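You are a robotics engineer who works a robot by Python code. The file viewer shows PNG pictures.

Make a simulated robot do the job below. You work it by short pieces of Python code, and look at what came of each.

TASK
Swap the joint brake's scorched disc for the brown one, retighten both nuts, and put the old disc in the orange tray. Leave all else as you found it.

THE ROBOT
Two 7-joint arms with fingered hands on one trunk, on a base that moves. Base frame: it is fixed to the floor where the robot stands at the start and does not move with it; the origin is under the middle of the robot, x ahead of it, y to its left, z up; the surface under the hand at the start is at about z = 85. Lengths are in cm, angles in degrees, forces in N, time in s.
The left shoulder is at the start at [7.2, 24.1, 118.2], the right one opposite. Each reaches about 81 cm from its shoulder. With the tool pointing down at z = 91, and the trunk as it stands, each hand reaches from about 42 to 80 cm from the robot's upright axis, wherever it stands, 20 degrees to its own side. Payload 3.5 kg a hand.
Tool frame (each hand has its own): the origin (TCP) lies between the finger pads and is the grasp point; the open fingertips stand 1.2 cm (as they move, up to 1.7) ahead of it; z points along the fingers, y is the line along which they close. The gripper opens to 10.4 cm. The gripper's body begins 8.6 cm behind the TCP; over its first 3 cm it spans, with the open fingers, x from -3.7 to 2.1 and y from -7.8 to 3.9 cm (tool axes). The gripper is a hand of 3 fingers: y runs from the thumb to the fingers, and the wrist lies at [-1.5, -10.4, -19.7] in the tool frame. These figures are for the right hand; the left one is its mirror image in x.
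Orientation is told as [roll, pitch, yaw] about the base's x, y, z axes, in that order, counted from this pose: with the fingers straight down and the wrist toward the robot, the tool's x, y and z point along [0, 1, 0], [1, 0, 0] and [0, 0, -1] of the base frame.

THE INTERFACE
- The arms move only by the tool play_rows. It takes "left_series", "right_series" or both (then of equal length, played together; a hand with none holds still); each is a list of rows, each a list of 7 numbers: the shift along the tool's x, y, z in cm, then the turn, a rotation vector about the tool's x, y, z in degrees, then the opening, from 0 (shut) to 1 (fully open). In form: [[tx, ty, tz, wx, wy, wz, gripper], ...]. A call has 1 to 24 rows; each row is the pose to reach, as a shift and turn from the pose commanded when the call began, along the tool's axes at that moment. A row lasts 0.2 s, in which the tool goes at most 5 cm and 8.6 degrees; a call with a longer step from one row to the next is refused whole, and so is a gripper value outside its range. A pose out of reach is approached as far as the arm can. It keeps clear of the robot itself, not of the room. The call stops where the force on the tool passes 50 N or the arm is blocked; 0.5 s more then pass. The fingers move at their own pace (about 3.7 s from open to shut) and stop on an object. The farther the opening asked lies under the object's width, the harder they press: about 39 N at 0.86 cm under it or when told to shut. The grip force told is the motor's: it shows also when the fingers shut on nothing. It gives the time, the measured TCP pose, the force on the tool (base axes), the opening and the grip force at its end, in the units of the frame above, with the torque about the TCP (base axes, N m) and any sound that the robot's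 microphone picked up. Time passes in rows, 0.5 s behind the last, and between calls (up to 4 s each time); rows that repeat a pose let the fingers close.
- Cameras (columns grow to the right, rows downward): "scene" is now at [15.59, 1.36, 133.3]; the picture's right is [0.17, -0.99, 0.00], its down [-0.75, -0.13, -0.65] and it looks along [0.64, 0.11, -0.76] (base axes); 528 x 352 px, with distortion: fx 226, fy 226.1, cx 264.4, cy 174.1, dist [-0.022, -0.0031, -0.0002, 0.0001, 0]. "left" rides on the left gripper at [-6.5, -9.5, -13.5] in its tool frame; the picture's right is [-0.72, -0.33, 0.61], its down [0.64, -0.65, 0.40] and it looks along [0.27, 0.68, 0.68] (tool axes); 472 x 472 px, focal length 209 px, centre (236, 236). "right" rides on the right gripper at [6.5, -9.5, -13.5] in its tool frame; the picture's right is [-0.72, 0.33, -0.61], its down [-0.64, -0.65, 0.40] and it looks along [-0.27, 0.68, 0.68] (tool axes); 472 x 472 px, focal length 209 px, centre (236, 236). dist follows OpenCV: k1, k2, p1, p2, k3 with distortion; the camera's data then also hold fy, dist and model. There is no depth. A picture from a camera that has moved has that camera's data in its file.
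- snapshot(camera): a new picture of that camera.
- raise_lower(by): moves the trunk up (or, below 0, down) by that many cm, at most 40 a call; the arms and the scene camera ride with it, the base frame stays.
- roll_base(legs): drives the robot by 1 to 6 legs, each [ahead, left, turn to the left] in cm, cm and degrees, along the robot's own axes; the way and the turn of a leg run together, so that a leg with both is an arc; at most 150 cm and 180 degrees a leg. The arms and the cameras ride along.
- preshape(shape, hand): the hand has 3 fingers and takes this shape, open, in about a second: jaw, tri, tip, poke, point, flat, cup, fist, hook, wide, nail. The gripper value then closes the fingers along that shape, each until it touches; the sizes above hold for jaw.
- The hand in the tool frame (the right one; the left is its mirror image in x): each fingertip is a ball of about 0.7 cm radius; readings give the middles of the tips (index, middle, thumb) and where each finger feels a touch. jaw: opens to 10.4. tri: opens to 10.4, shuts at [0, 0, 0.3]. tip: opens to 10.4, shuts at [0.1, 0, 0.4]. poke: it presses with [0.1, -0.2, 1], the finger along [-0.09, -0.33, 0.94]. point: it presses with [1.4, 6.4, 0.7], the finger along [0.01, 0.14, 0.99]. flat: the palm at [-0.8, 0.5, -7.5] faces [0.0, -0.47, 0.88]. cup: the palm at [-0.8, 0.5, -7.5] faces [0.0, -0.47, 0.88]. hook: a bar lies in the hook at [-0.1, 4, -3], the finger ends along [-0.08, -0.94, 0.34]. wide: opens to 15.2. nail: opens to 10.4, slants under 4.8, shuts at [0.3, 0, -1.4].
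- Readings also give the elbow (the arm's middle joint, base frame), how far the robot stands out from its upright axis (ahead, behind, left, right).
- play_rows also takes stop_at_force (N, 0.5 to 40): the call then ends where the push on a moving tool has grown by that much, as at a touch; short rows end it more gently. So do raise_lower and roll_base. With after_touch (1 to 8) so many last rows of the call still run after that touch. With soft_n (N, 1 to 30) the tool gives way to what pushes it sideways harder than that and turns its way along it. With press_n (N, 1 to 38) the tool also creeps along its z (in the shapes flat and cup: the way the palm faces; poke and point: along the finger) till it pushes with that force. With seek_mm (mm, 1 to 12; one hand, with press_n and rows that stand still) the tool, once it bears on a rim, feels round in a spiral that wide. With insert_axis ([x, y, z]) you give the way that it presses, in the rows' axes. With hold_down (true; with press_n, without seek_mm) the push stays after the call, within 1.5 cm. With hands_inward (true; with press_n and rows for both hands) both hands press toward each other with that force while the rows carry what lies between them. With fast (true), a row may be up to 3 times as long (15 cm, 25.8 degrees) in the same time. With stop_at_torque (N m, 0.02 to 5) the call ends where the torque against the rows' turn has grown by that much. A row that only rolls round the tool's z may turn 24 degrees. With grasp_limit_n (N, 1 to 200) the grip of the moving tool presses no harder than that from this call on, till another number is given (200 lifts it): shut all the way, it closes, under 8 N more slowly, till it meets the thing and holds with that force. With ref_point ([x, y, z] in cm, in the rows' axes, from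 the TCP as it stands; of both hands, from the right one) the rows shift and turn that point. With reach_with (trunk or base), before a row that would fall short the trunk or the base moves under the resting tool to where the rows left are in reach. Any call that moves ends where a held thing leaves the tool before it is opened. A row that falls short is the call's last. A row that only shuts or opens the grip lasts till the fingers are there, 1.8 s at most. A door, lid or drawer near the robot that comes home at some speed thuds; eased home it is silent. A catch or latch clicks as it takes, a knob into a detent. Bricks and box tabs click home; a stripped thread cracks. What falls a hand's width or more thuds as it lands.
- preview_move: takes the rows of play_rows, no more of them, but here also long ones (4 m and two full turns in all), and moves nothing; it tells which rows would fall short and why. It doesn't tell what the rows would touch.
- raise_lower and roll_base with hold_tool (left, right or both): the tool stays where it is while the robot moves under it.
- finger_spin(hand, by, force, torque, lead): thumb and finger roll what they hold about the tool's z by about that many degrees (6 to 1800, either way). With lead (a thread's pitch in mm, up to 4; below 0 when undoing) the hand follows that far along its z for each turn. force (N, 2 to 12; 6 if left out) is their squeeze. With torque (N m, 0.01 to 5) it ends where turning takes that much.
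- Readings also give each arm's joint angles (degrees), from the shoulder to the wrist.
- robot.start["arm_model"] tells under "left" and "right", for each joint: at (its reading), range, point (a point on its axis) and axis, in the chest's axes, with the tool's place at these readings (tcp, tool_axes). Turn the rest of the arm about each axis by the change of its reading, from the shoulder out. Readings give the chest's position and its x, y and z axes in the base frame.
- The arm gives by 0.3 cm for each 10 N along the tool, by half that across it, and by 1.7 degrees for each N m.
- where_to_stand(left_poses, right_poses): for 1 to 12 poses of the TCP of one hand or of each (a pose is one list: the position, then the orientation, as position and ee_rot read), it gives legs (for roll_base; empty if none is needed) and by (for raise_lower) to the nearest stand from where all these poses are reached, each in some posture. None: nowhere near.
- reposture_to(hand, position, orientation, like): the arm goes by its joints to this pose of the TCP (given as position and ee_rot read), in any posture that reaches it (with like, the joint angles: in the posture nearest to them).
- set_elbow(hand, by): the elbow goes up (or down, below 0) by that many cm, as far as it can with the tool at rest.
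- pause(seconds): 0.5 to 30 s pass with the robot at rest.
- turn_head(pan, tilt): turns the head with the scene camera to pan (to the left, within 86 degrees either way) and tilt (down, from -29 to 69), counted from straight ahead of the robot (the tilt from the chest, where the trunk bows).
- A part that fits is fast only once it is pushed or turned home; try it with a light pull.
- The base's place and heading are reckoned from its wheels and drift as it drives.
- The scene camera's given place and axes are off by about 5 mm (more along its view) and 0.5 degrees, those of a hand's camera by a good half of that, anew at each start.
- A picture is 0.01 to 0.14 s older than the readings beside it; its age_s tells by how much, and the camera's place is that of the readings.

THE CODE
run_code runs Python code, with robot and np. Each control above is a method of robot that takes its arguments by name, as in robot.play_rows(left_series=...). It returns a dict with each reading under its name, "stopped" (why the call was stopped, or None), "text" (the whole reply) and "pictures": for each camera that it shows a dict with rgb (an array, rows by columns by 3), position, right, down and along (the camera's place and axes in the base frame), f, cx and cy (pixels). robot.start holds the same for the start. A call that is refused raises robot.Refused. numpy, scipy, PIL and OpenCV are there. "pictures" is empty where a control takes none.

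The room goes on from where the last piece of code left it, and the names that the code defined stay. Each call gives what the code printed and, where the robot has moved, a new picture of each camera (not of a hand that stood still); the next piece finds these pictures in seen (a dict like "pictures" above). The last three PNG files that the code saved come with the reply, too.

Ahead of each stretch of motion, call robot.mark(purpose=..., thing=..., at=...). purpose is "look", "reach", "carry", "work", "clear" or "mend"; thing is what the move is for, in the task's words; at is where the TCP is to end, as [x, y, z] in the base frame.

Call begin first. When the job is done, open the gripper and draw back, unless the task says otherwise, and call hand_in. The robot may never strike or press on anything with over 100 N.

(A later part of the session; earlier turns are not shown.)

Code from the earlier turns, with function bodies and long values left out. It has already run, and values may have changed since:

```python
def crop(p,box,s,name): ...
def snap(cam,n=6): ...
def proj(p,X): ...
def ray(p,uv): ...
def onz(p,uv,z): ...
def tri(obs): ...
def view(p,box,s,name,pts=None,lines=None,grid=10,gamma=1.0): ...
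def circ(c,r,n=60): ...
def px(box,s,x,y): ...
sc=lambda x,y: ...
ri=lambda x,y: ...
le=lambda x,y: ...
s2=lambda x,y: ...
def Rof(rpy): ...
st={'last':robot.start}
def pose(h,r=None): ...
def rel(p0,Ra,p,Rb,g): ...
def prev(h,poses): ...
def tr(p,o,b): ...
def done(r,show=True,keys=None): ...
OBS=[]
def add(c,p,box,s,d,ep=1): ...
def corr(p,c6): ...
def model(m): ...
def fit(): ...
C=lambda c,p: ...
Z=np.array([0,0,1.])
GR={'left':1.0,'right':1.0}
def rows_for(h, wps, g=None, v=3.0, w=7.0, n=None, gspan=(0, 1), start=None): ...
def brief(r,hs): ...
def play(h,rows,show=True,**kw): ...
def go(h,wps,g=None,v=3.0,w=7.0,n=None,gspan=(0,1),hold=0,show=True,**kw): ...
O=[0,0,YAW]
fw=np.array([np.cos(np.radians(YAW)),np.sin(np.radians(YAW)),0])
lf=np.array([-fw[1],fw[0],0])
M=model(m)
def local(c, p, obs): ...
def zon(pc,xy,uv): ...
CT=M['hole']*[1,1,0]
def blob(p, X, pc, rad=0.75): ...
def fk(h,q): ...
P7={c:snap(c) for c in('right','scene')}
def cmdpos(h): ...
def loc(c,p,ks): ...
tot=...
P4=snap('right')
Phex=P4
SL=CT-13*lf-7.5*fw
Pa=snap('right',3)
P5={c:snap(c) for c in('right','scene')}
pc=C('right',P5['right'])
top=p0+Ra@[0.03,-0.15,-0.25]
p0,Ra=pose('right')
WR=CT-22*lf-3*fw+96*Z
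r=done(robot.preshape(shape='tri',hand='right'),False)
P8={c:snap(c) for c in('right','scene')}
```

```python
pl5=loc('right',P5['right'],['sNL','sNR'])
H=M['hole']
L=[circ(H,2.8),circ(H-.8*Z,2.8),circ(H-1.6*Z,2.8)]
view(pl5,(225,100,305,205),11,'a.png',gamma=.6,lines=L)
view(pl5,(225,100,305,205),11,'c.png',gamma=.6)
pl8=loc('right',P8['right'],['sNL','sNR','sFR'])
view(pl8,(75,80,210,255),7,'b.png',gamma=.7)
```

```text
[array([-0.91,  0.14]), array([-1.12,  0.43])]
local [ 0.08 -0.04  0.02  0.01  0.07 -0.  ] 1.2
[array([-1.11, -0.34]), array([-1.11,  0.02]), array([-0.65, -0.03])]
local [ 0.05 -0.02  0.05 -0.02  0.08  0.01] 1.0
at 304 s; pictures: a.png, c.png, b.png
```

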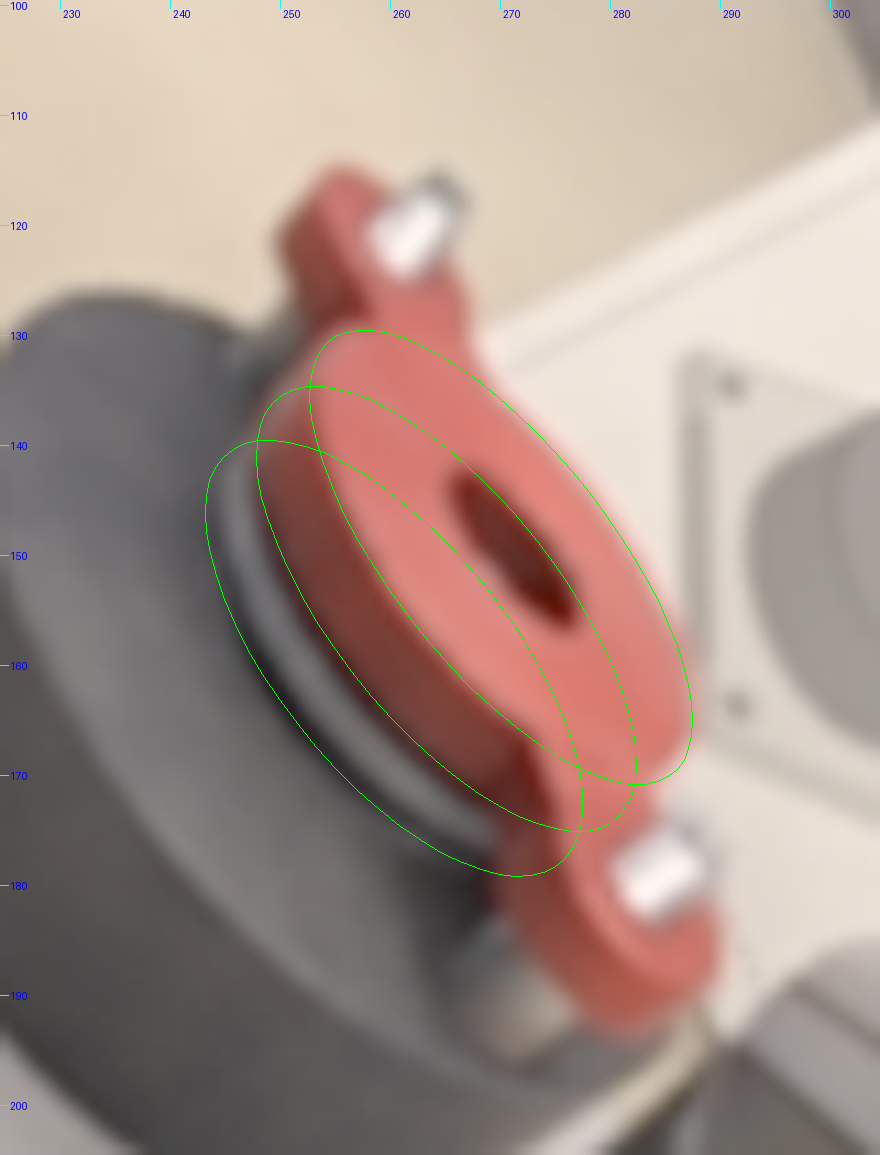

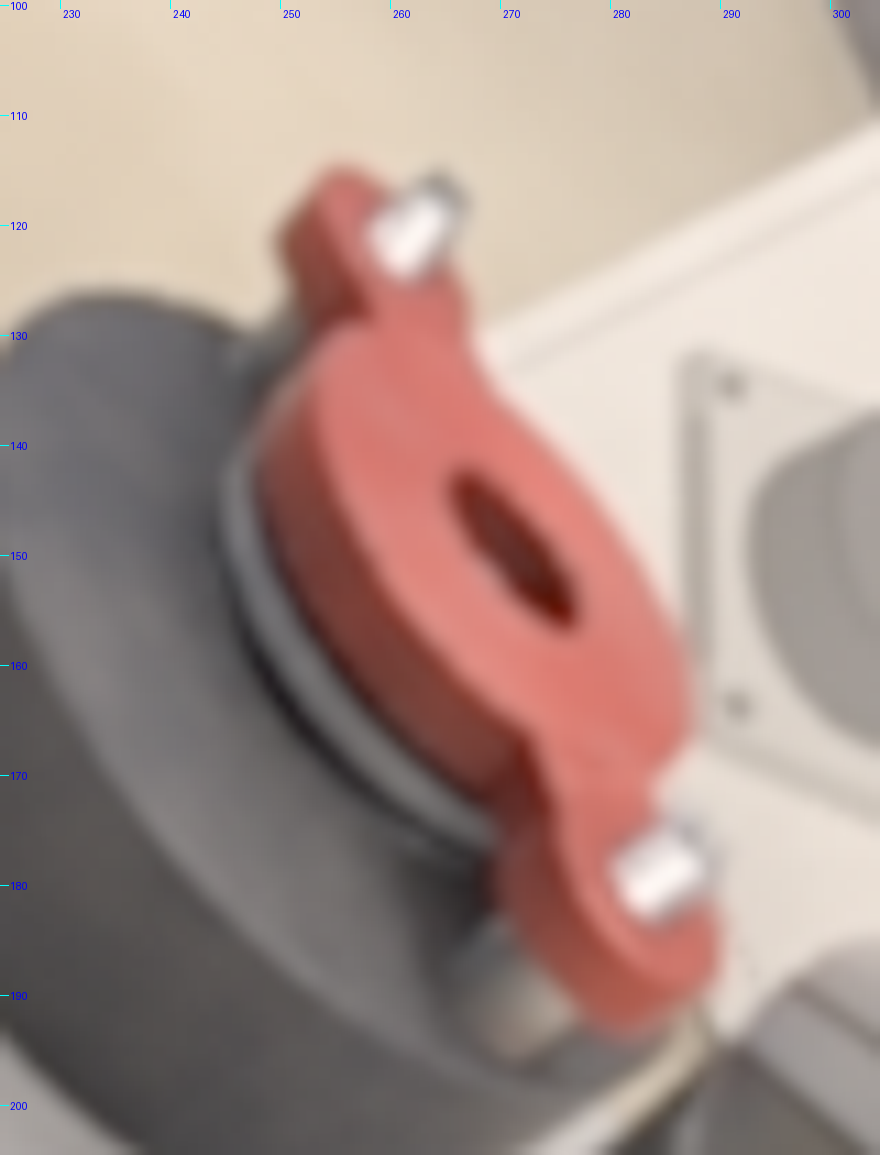

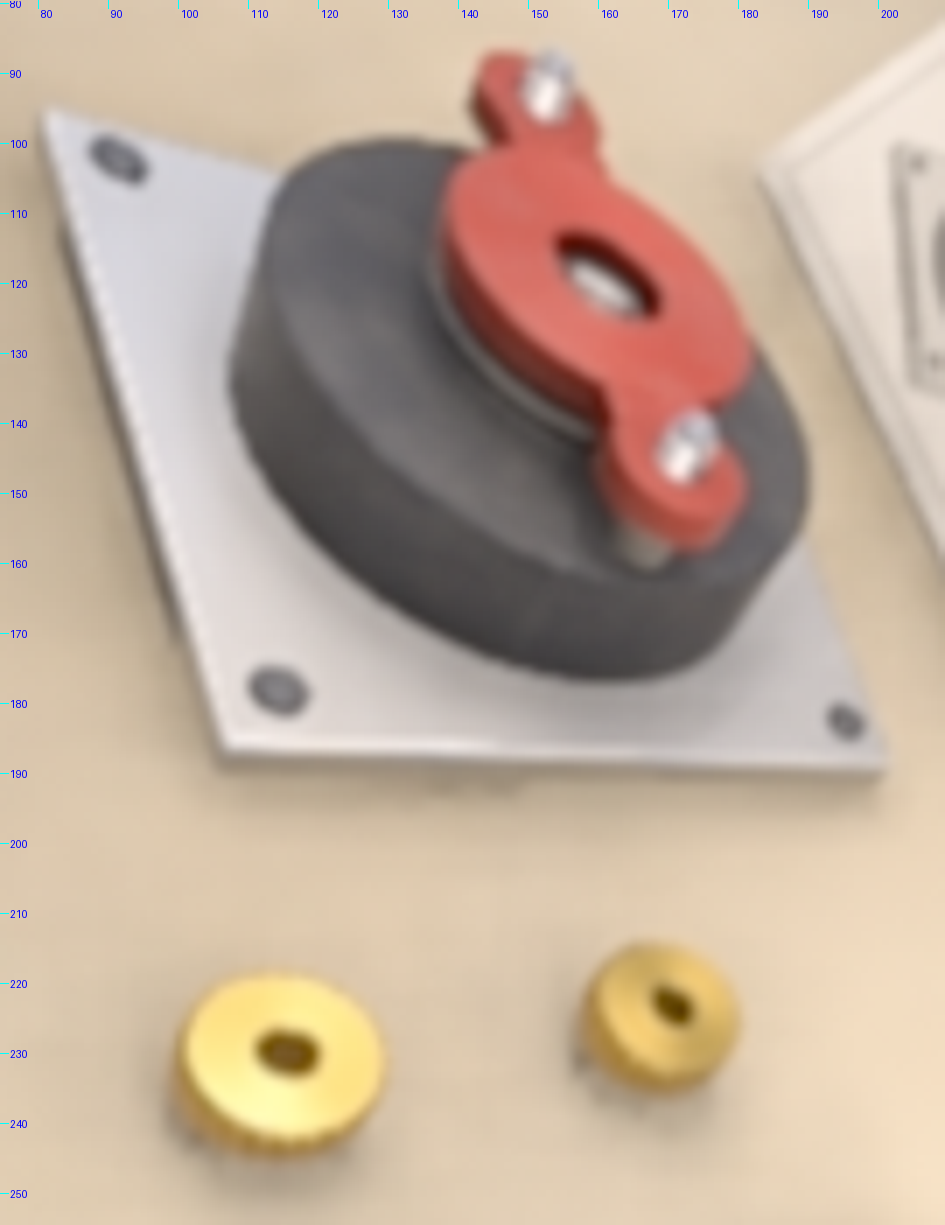

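```python
robot.mark(purpose='reach',thing='red pressure plate',at=list(CT+91.3*Z))
r=done(robot.preshape(shape='tri',hand='left'),False); GR['left']=1.0
rows=rows_for('left',[(CT+4*lf-1.5*fw+98*Z,O),(CT+94.0*Z,O)],g=0.7,v=2.4)
t=robot.preview_move(left_series=rows)['text']; print(t)
if 'every row' in t:
    r=play('left',rows)
    P9={c:snap(c) for c in('right','left')}; pc=C('left',P9['left'])
    view(pc,(170,210,350,390),6,'a.png',gamma=.7,lines=[circ(H,2.8),circ(H,1)],pts=[M[k] for k in M])
    print(cmdpos('left').round(2),CT)
```

```text
every row is in reach
left fingertips at the last pose, as now bent (base frame): [[59.5, 7.1, 93.9], [58.9, 8.7, 93.8], [48.4, 3.3, 94.0]]
time: 308.7
left_position: [54.0, 5.65, 94.21]
left_ee_rot: [0.1, 0.0, 23.0]
left_ft_force: [1.0, -0.3, -0.2]
left_moment: [-0.01, 0.0, 0.03]
left_opening: 7.37
left_finger_force: 0.0
left_shape: tri
left_fingertips: [[-0.79, 4.31, 0.37], [0.88, 4.38, 0.42], [0.01, -4.37, 0.28]]
left_joint angles: [87.3, 8.9, -87.4, 99.9, 42.7, -92.5, 88.7]
left_elbow: [30.45, 27.72, 113.25]
left joints allow a turn about the tool's z of: [150.0, -90.0]
--
[53.84  5.52 94.14] [53.87788512  5.58207259  0.        ]
at 310 s; pictures: scene, left, a.png
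```

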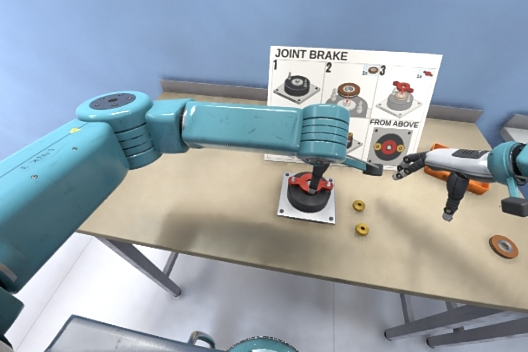

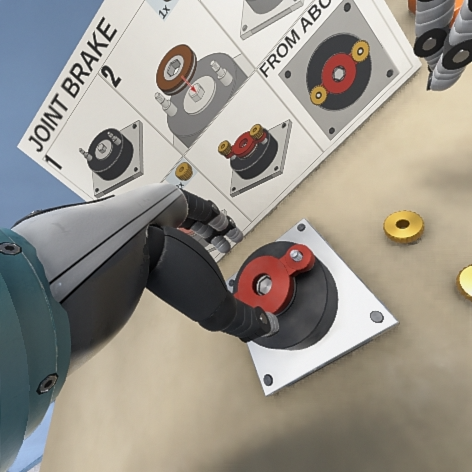

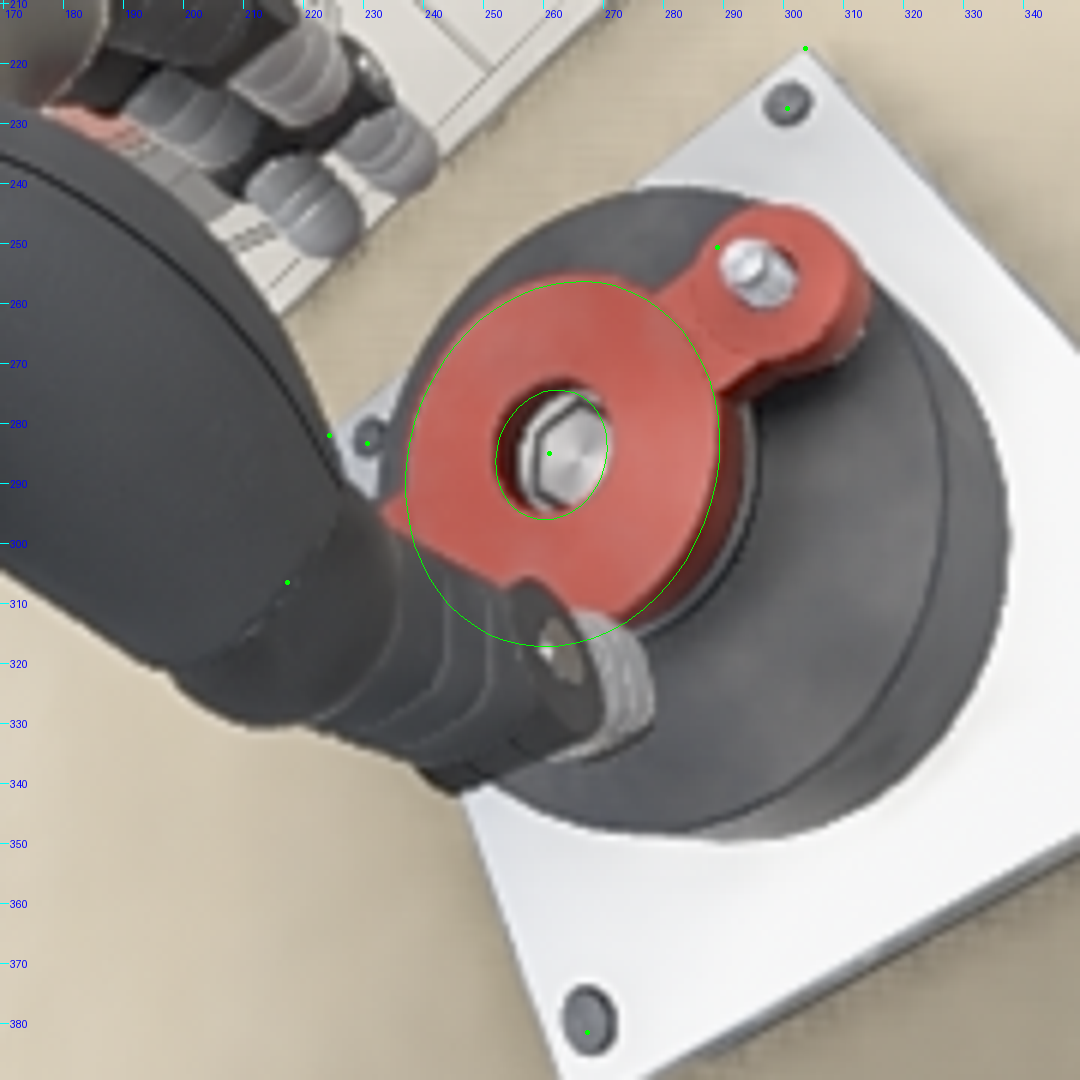

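```python
def addblobs(c,p,ks):
    pc=C(c,p)
    for k in ks: OBS.append((c,1,p,k,blob(p,M[k],pc)))
addblobs('left',P9['left'],['sFR','sNR','sNL']); addblobs('right',P8['right'],['sFR','sNR','sNL']); addblobs('right',P7['right'],['sFL','sNR','sNL']); addblobs('right',Phex,['sFL','sNR','sNL','sFR'])
m,CC=fit(); M=model(m); H=M['hole']; NR=M['nutR']*[1,1,0]; NL=M['nutL']*[1,1,0]; CT=M['hole']*[1,1,0]; print(NR,NL,H)
pm,Ra=pose('left'); start=((pm+cmdpos('left'))/2,Ra)
rows=rows_for('left',[(CT+91.28*Z,O)],g=0.64,v=.8,start=start)
r=play('left',rows,stop_at_force=4)
```

```text
cost 102.84581970670435 154
model [53.85  5.59 22.81  5.89 86.12  6.91 85.92  4.19 92.88 91.21]
sd    [0.02 0.02 0.08 0.01 0.04 0.01 0.05 0.01 0.04 0.05]
scene [-0.26  0.39 -0.03 -0.45 -0.06 -0.02] [0.22 0.22 0.15 0.22 0.22 0.15]
left [ 0.06  0.09 -0.08 -0.27 -0.1  -0.16] [0.05 0.05 0.05 0.11 0.1  0.08]
right [ 0.15  0.01 -0.14 -0.31 -0.03 -0.01] [0.04 0.03 0.04 0.08 0.08 0.06]
odo [ 0.08 -0.08 -0.29]
[55.4810409   1.72772701  0.        ] [52.22864993  9.46032143  0.        ] [53.85484541  5.59402422 91.21397022]
time: 313.5
left_position: [53.96, 5.6, 91.29]
left_ee_rot: [0.0, 0.0, 23.0]
left_ft_force: [-0.3, 0.2, -0.5]
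left_moment: [0.03, -0.01, -0.02]
left_opening: 6.73
left_finger_force: 0.0
left_shape: tri
left_fingertips: [[-0.91, 4.01, 0.36], [0.9, 4.1, 0.4], [0.02, -4.09, 0.3]]
left_joint angles: [85.5, 9.1, -90.5, 99.2, 40.2, -89.8, 90.4]
left_elbow: [30.14, 27.54, 111.75]
left joints allow a turn about the tool's z of: [150.0, -90.0]
--
at 314 s; pictures: scene, left
```

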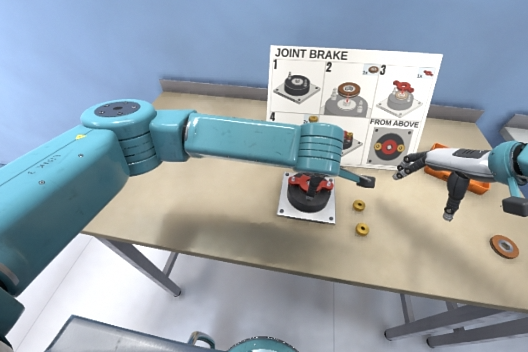

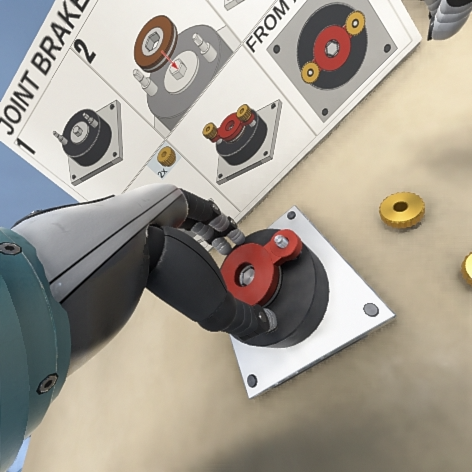

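```python
r=play('left',[[0,0,0,0,0,0,0.3]]*3,grasp_limit_n=14)
PG={c:snap(c) for c in('right','left')}; GPL=pose('left'); GCMD=cmdpos('left'); print(GCMD)
view(PG['left'],(190,210,320,340),8,'a.png',gamma=.7)
view(PG['right'],(110,60,220,170),9,'b.png',gamma=.7)
```

```text
time: 317.0
left_position: [53.94, 5.61, 91.28]
left_ee_rot: [0.0, 0.0, 23.0]
left_ft_force: [-1.1, 0.1, 0.0]
left_mean force: [-0.04, 0.21, -0.02]
left_moment: [-0.03, -0.03, -0.02]
left_opening: 4.86
left_finger_force: 14.0
left_shape: tri
left_fingertips: [[-0.91, 3.11, 0.39], [0.97, 3.08, 0.39], [0.0, -3.33, 0.31]]
left_touch: [[-0.81, 2.64, 0.43], [0.71, 2.62, 0.43], [-0.08, -2.82, 0.36]]
left_joint angles: [85.5, 9.1, -90.5, 99.2, 40.2, -89.8, 90.4]
left_elbow: [30.0, 27.54, 111.83]
left joints allow a turn about the tool's z of: [150.0, -90.0]
--
[53.78347287  5.59181013 91.27      ]
at 318 s; pictures: scene, left, a.png, b.png
```

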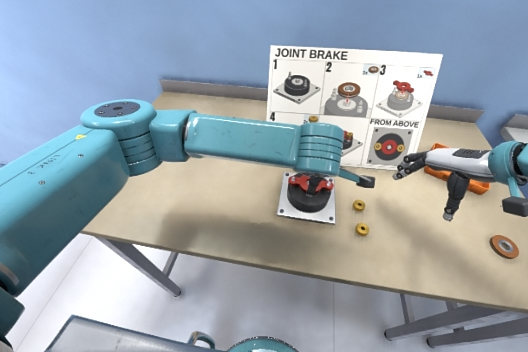

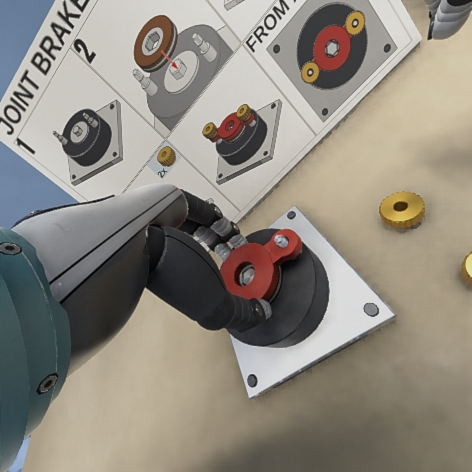

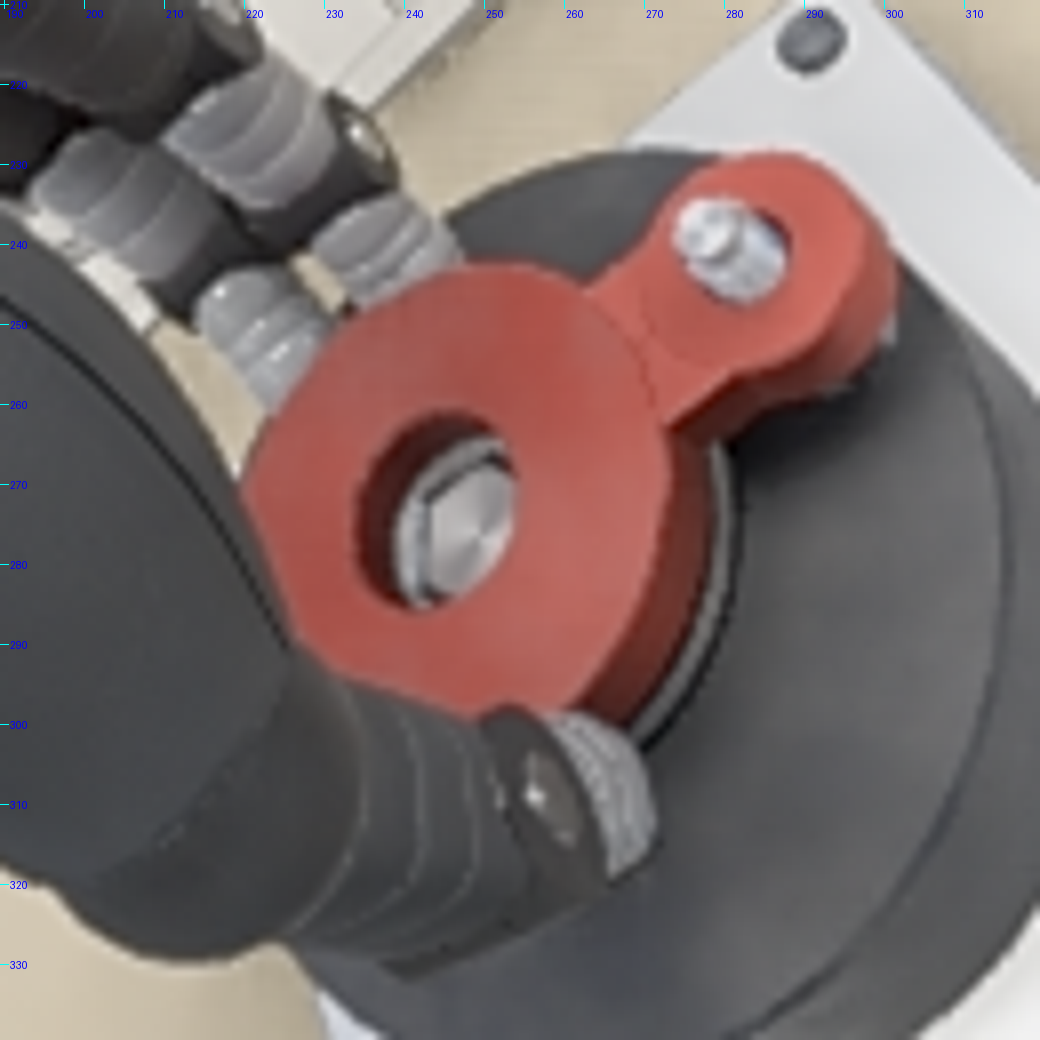

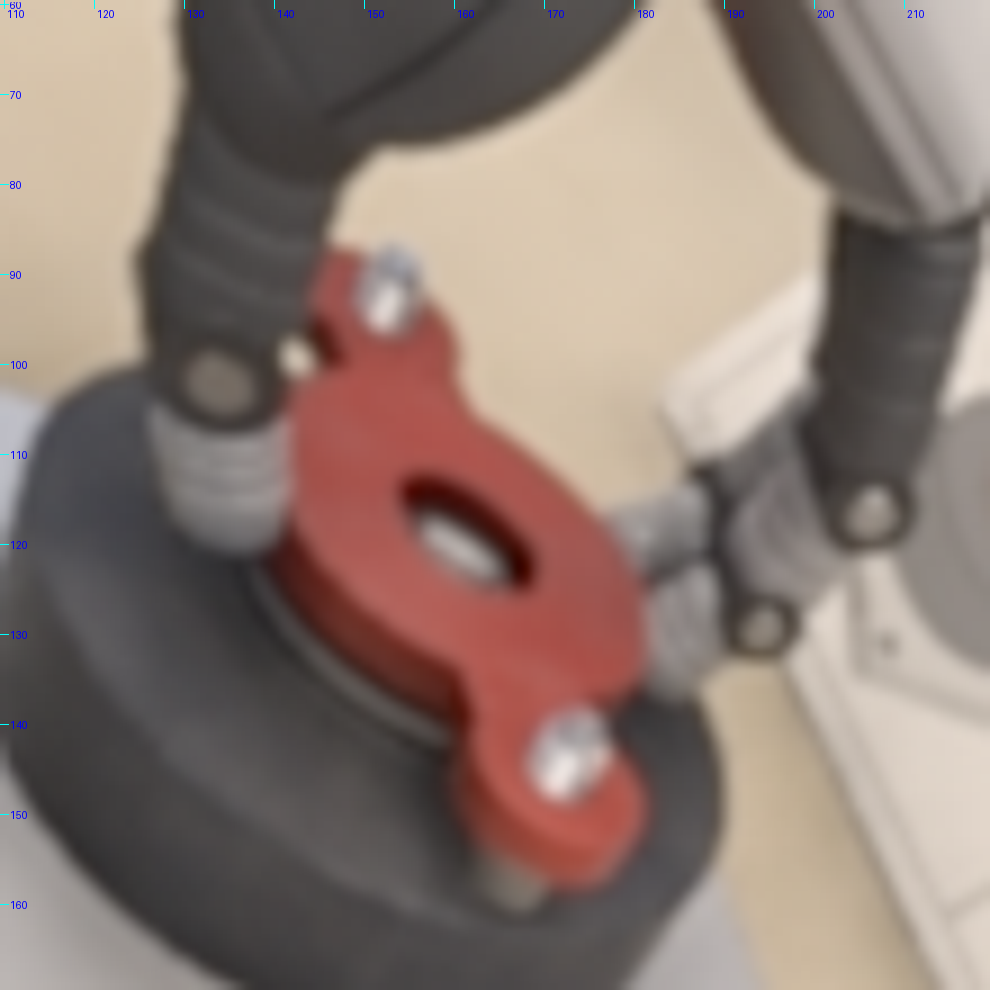

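```python
WL=CT+25*lf-1*fw+94.5*Z
robot.mark(purpose='carry',thing='red pressure plate (off the studs, held aside)',at=list(WL))
r=play('left',[[0,0,-z,0,0,0,.3] for z in (.2,.5,.9,1.35,1.8,2.25,2.7)],stop_at_force=6)
PU={c:snap(c) for c in('right','left')}; UPL=pose('left')
view(PU['left'],(190,210,320,340),8,'a.png',gamma=.7)
view(PU['right'],(110,50,220,170),9,'b.png',gamma=.7)
```

```text
time: 319.8
left_position: [53.8, 5.58, 93.93]
left_ee_rot: [0.0, 0.0, 23.0]
left_ft_force: [0.5, -0.3, -0.1]
left_moment: [0.01, 0.01, 0.0]
left_opening: 4.84
left_finger_force: 13.9
left_shape: tri
left_fingertips: [[-0.91, 3.11, 0.39], [0.97, 3.08, 0.39], [0.0, -3.33, 0.31]]
left_touch: [[-0.76, 2.73, 0.3], [0.69, 2.59, 0.46], [-0.08, -2.81, 0.31]]
left_joint angles: [87.6, 9.1, -87.8, 100.3, 42.8, -92.3, 89.3]
left_elbow: [30.53, 27.47, 113.18]
left joints allow a turn about the tool's z of: [150.0, -90.0]
--
at 320 s; pictures: scene, left, a.png, b.png
```

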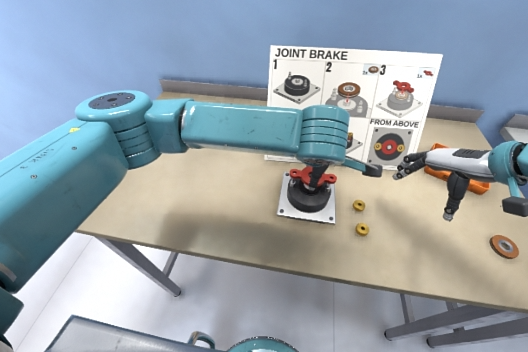

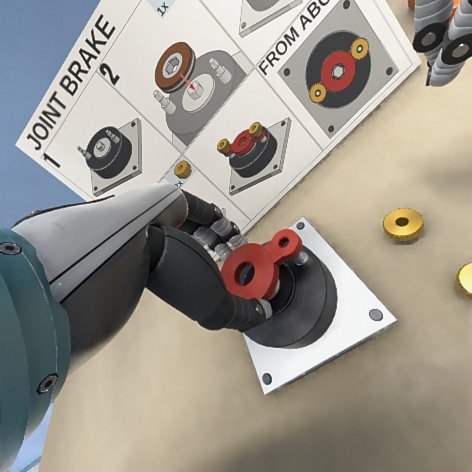

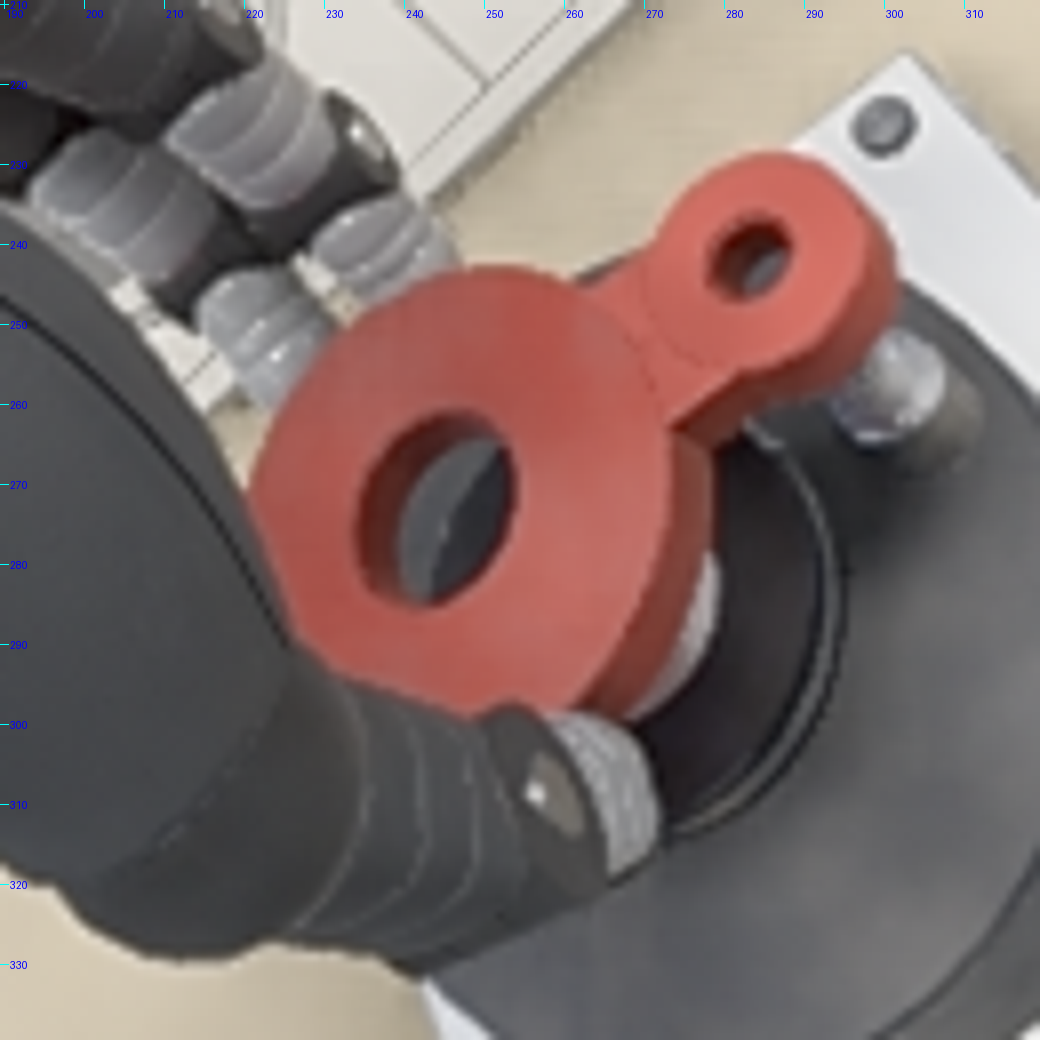

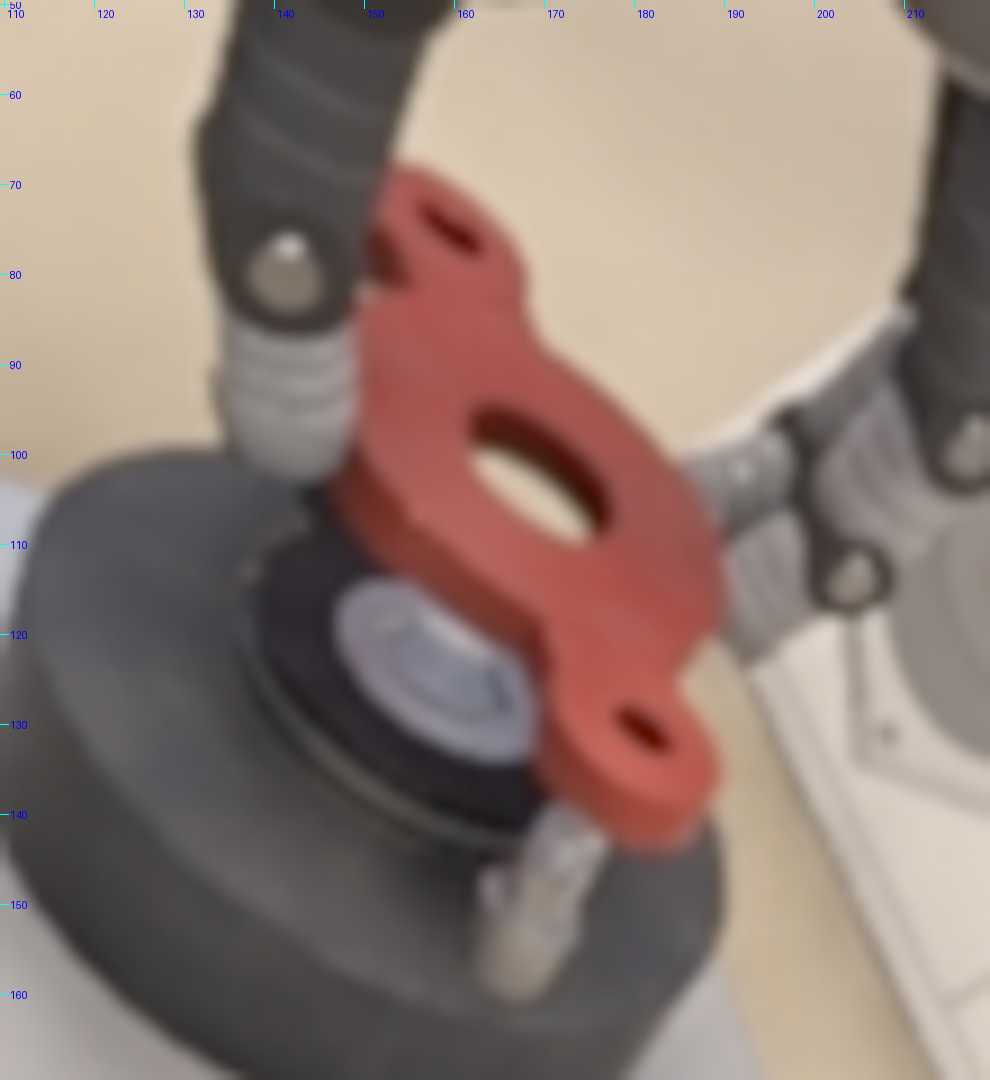

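```python
def play2(rl,rr,**kw):
    r=robot.play_rows(left_series=rl,right_series=rr,**kw); st['last']=r; GR['left']=rl[-1][6]; GR['right']=rr[-1][6]; brief(r,['left','right']); return r
robot.mark(purpose='reach',thing='scorched disc (the left hand holds the red plate aside)',at=list(CT+90.4*Z))
pL,_=pose('left')
rl=rows_for('left',[(pL+4*lf+1.0*Z,[0,0,20]),(WL+.5*Z,[0,0,-12])],n=14)
rr=rows_for('right',[(CT-4*lf+95.3*Z,[0,0,28]),(CT+94*Z,O)],g=.7,n=14)
t=robot.preview_move(left_series=rl,right_series=rr)['text']; print(t)
if 'every row' in t:
    r=play2(rl,rr)
    PA={c:snap(c) for c in('right','left','scene')}
    view(PA['right'],(160,235,270,335),10,'a.png',gamma=.6)
    u=proj(PA['left'],H)[0].astype(int); view(PA['left'],(u[0]-50,u[1]-45,u[0]+50,u[1]+55),10,'b.png',gamma=.6)
```

```text
every row is in reach
left fingertips at the last pose, as now bent (base frame): [[46.1, 26.7, 94.6], [46.4, 28.5, 94.6], [40.0, 29.0, 94.7]]
right fingertips at the last pose, as now bent (base frame): [[58.9, 8.6, 93.6], [59.7, 7.0, 93.6], [48.4, 3.3, 93.9]]
time: 323.7
left_position: [43.14, 28.18, 94.89]
left_ee_rot: [-0.2, -0.3, -12.0]
left_ft_force: [0.2, 0.0, -0.5]
left_moment: [0.01, 0.01, 0.0]
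left_opening: 4.84
left_finger_force: 14.8
left_shape: tri
left_fingertips: [[-0.91, 3.11, 0.39], [0.97, 3.08, 0.39], [0.0, -3.33, 0.31]]
left_touch: [[-0.88, 2.67, 0.43], [0.71, 2.64, 0.41], [-0.1, -2.81, 0.29]]
left_joint angles: [88.0, 63.9, -85.8, 118.5, 69.2, -53.0, 24.6]
left_elbow: [7.94, 44.1, 115.93]
right_position: [54.02, 5.51, 94.01]
right_ee_rot: [0.0, 0.1, 22.4]
right_ft_force: [0.1, -0.2, -0.2]
right_moment: [0.0, 0.01, 0.0]
right_opening: 7.2
right_finger_force: 0.1
right_shape: tri
right_fingertips: [[0.76, 4.27, 0.43], [-0.88, 4.35, 0.36], [-0.04, -4.36, 0.26]]
right_joint angles: [81.6, 21.5, -81.4, 110.3, 39.6, -94.4, 83.5]
right_elbow: [51.6, -27.2, 110.79]
left joints allow a turn about the tool's z of: [190.0, -140.0]
right joints allow a turn about the tool's z of: [110.0, -210.0]
--
at 324 s; pictures: scene, right, left, a.png, b.png
```

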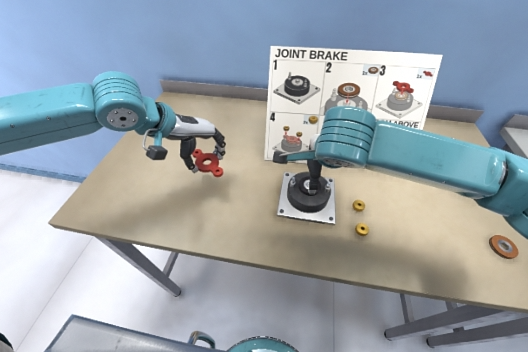

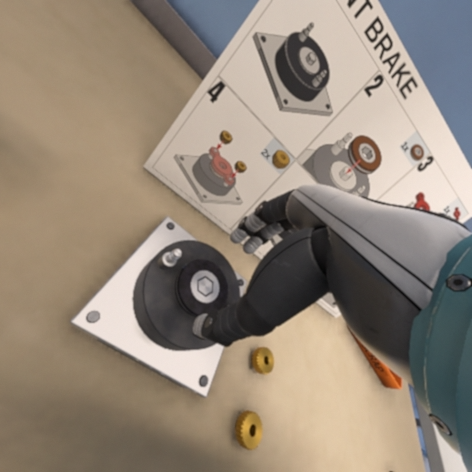

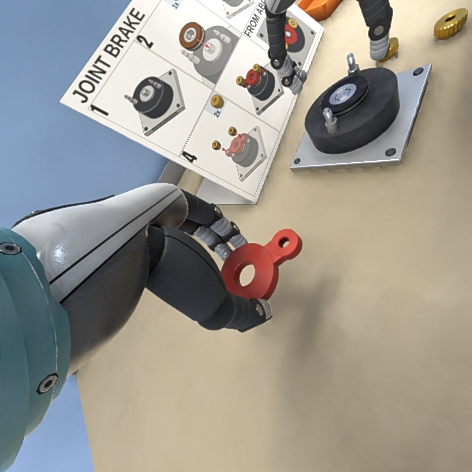

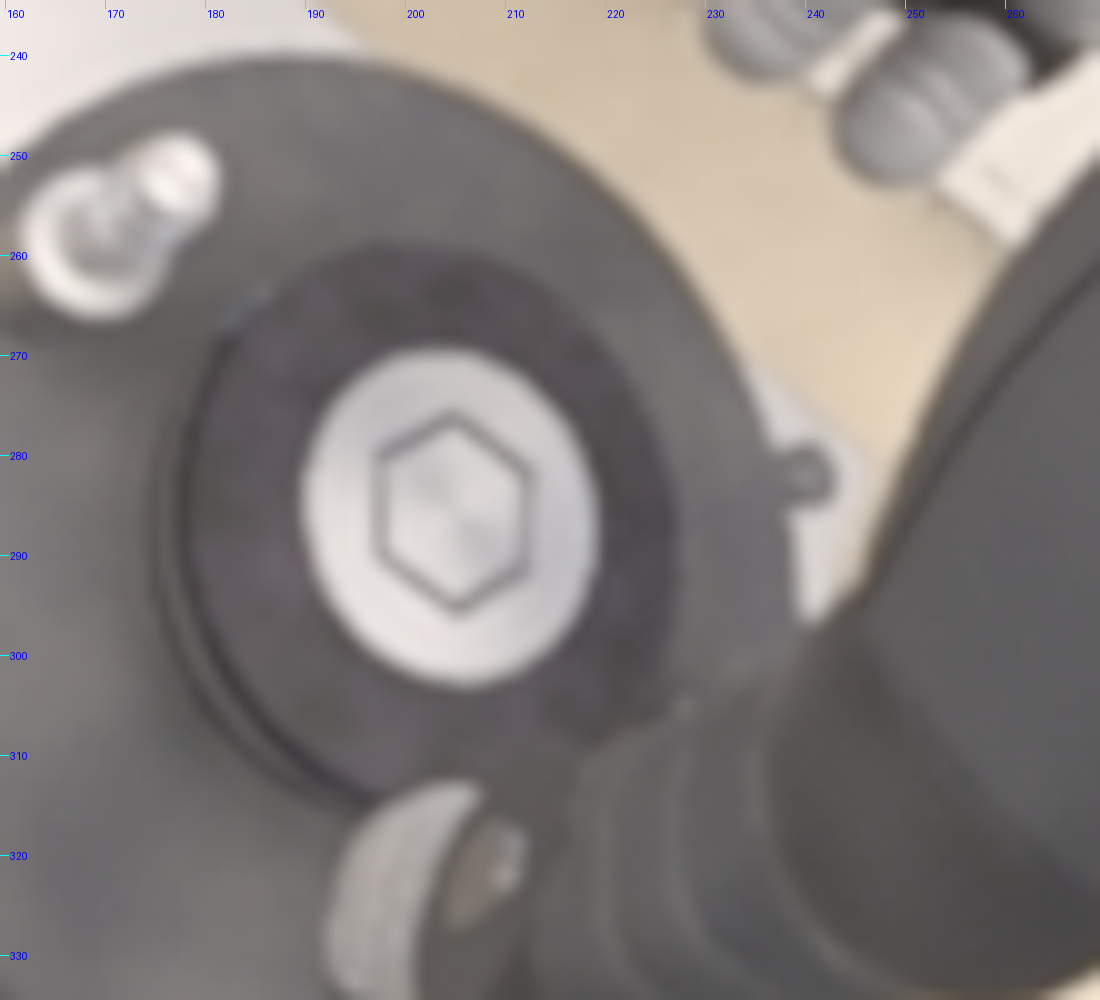

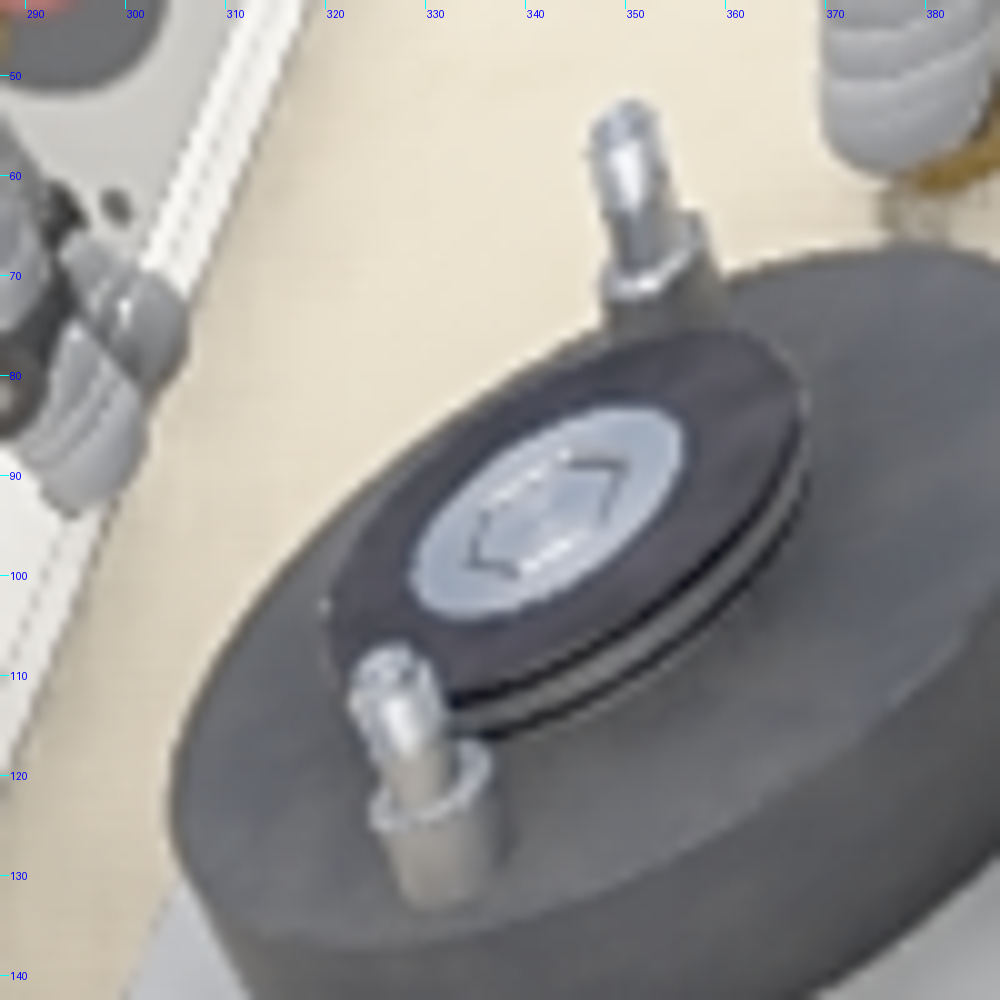

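```python
plr=loc('right',PA['right'],['sNL','sNR','sFL']); pll=loc('left',PA['left'],['sNL','sNR','sFL'])
bl=(u[0]-50,u[1]-45)
print(zon(plr,CT,px((160,235),10,454,512)),zon(pll,CT,px(bl,10,546,516)), tri([(plr,px((160,235),10,454,512)),(pll,px(bl,10,546,516))]))
print('stud',zon(plr,NL,px((160,235),10,183,171)),zon(pll,NL,px(bl,10,388,668)),zon(pll,NR,px(bl,10,625,120)))
def hexfit(pts):
    pts=np.array(pts)[:,:2]; c=pts.mean(0); d=pts-c; a=np.arctan2(d[:,1],d[:,0])
    return c.round(2),np.hypot(*d.T).round(2),(np.degrees(np.angle(np.exp(6j*a).sum()))/6%60).round(1)
print(hexfit([onz(plr,px((160,235),10,*q),90.42) for q in [(453,412),(531,472),(527,567),(458,614),(381,558),(379,461)]]))
L=[circ(CT+90.42*Z,2.8),circ(CT+89.62*Z,2.8),circ(CT+89.1*Z,5.2),circ(CT+90.42*Z,1.6)]
view(pll,(bl[0],bl[1],bl[0]+120,bl[1]+110),9,'b.png',gamma=.6,lines=L)
# tray
pl8=loc('right',P8['right'],['sNL','sNR','sFR']); ps=loc('scene',P8['scene'],['sNL','sNR','sFR','sFL'])
view(pl8,(280,310,380,455),7,'a.png'); view(ps,(415,135,528,270),8,'c.png')
```

```text
[array([0.16, 0.28]), array([0.24, 0.42]), array([0.27, 0.01])]
local [-0.03 -0.01  0.03  0.01 -0.02 -0.01] 0.3
[array([1.02, 0.94]), array([0.37, 1.67]), array([1.05, 0.73])]
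local [-0.13 -0.01 -0.07  0.14 -0.02 -0.05] 5.3
(np.float64(90.4), array([0. , 0.1])) (np.float64(90.34), array([-0.2,  0.1])) (array([53.86642416,  5.58512265, 90.33447838]), [array([-0.2,  0.3]), array([-0.2,  0. ])])
stud (np.float64(92.28), array([0.1, 0.1])) (np.float64(92.1), array([-0.7,  0.3])) (np.float64(92.05), array([-0.6,  0.2]))
(array([53.85,  5.59]), array([0.98, 0.97, 0.89, 0.93, 0.92, 0.92]), np.float64(53.4))
[array([-0.83, -0.38]), array([-0.82, -0.13]), array([-0.47, -0.17])]
local [ 0.04 -0.    0.04 -0.02  0.05  0.01] 0.5
[array([0.1 , 0.11]), array([-0.01,  0.12]), array([-0.01,  0.19]), array([-0.02, -0.04])]
local [-0.   -0.01 -0.    0.01 -0.   -0.01] 0.4
at 324 s; pictures: b.png, a.png, c.png
```

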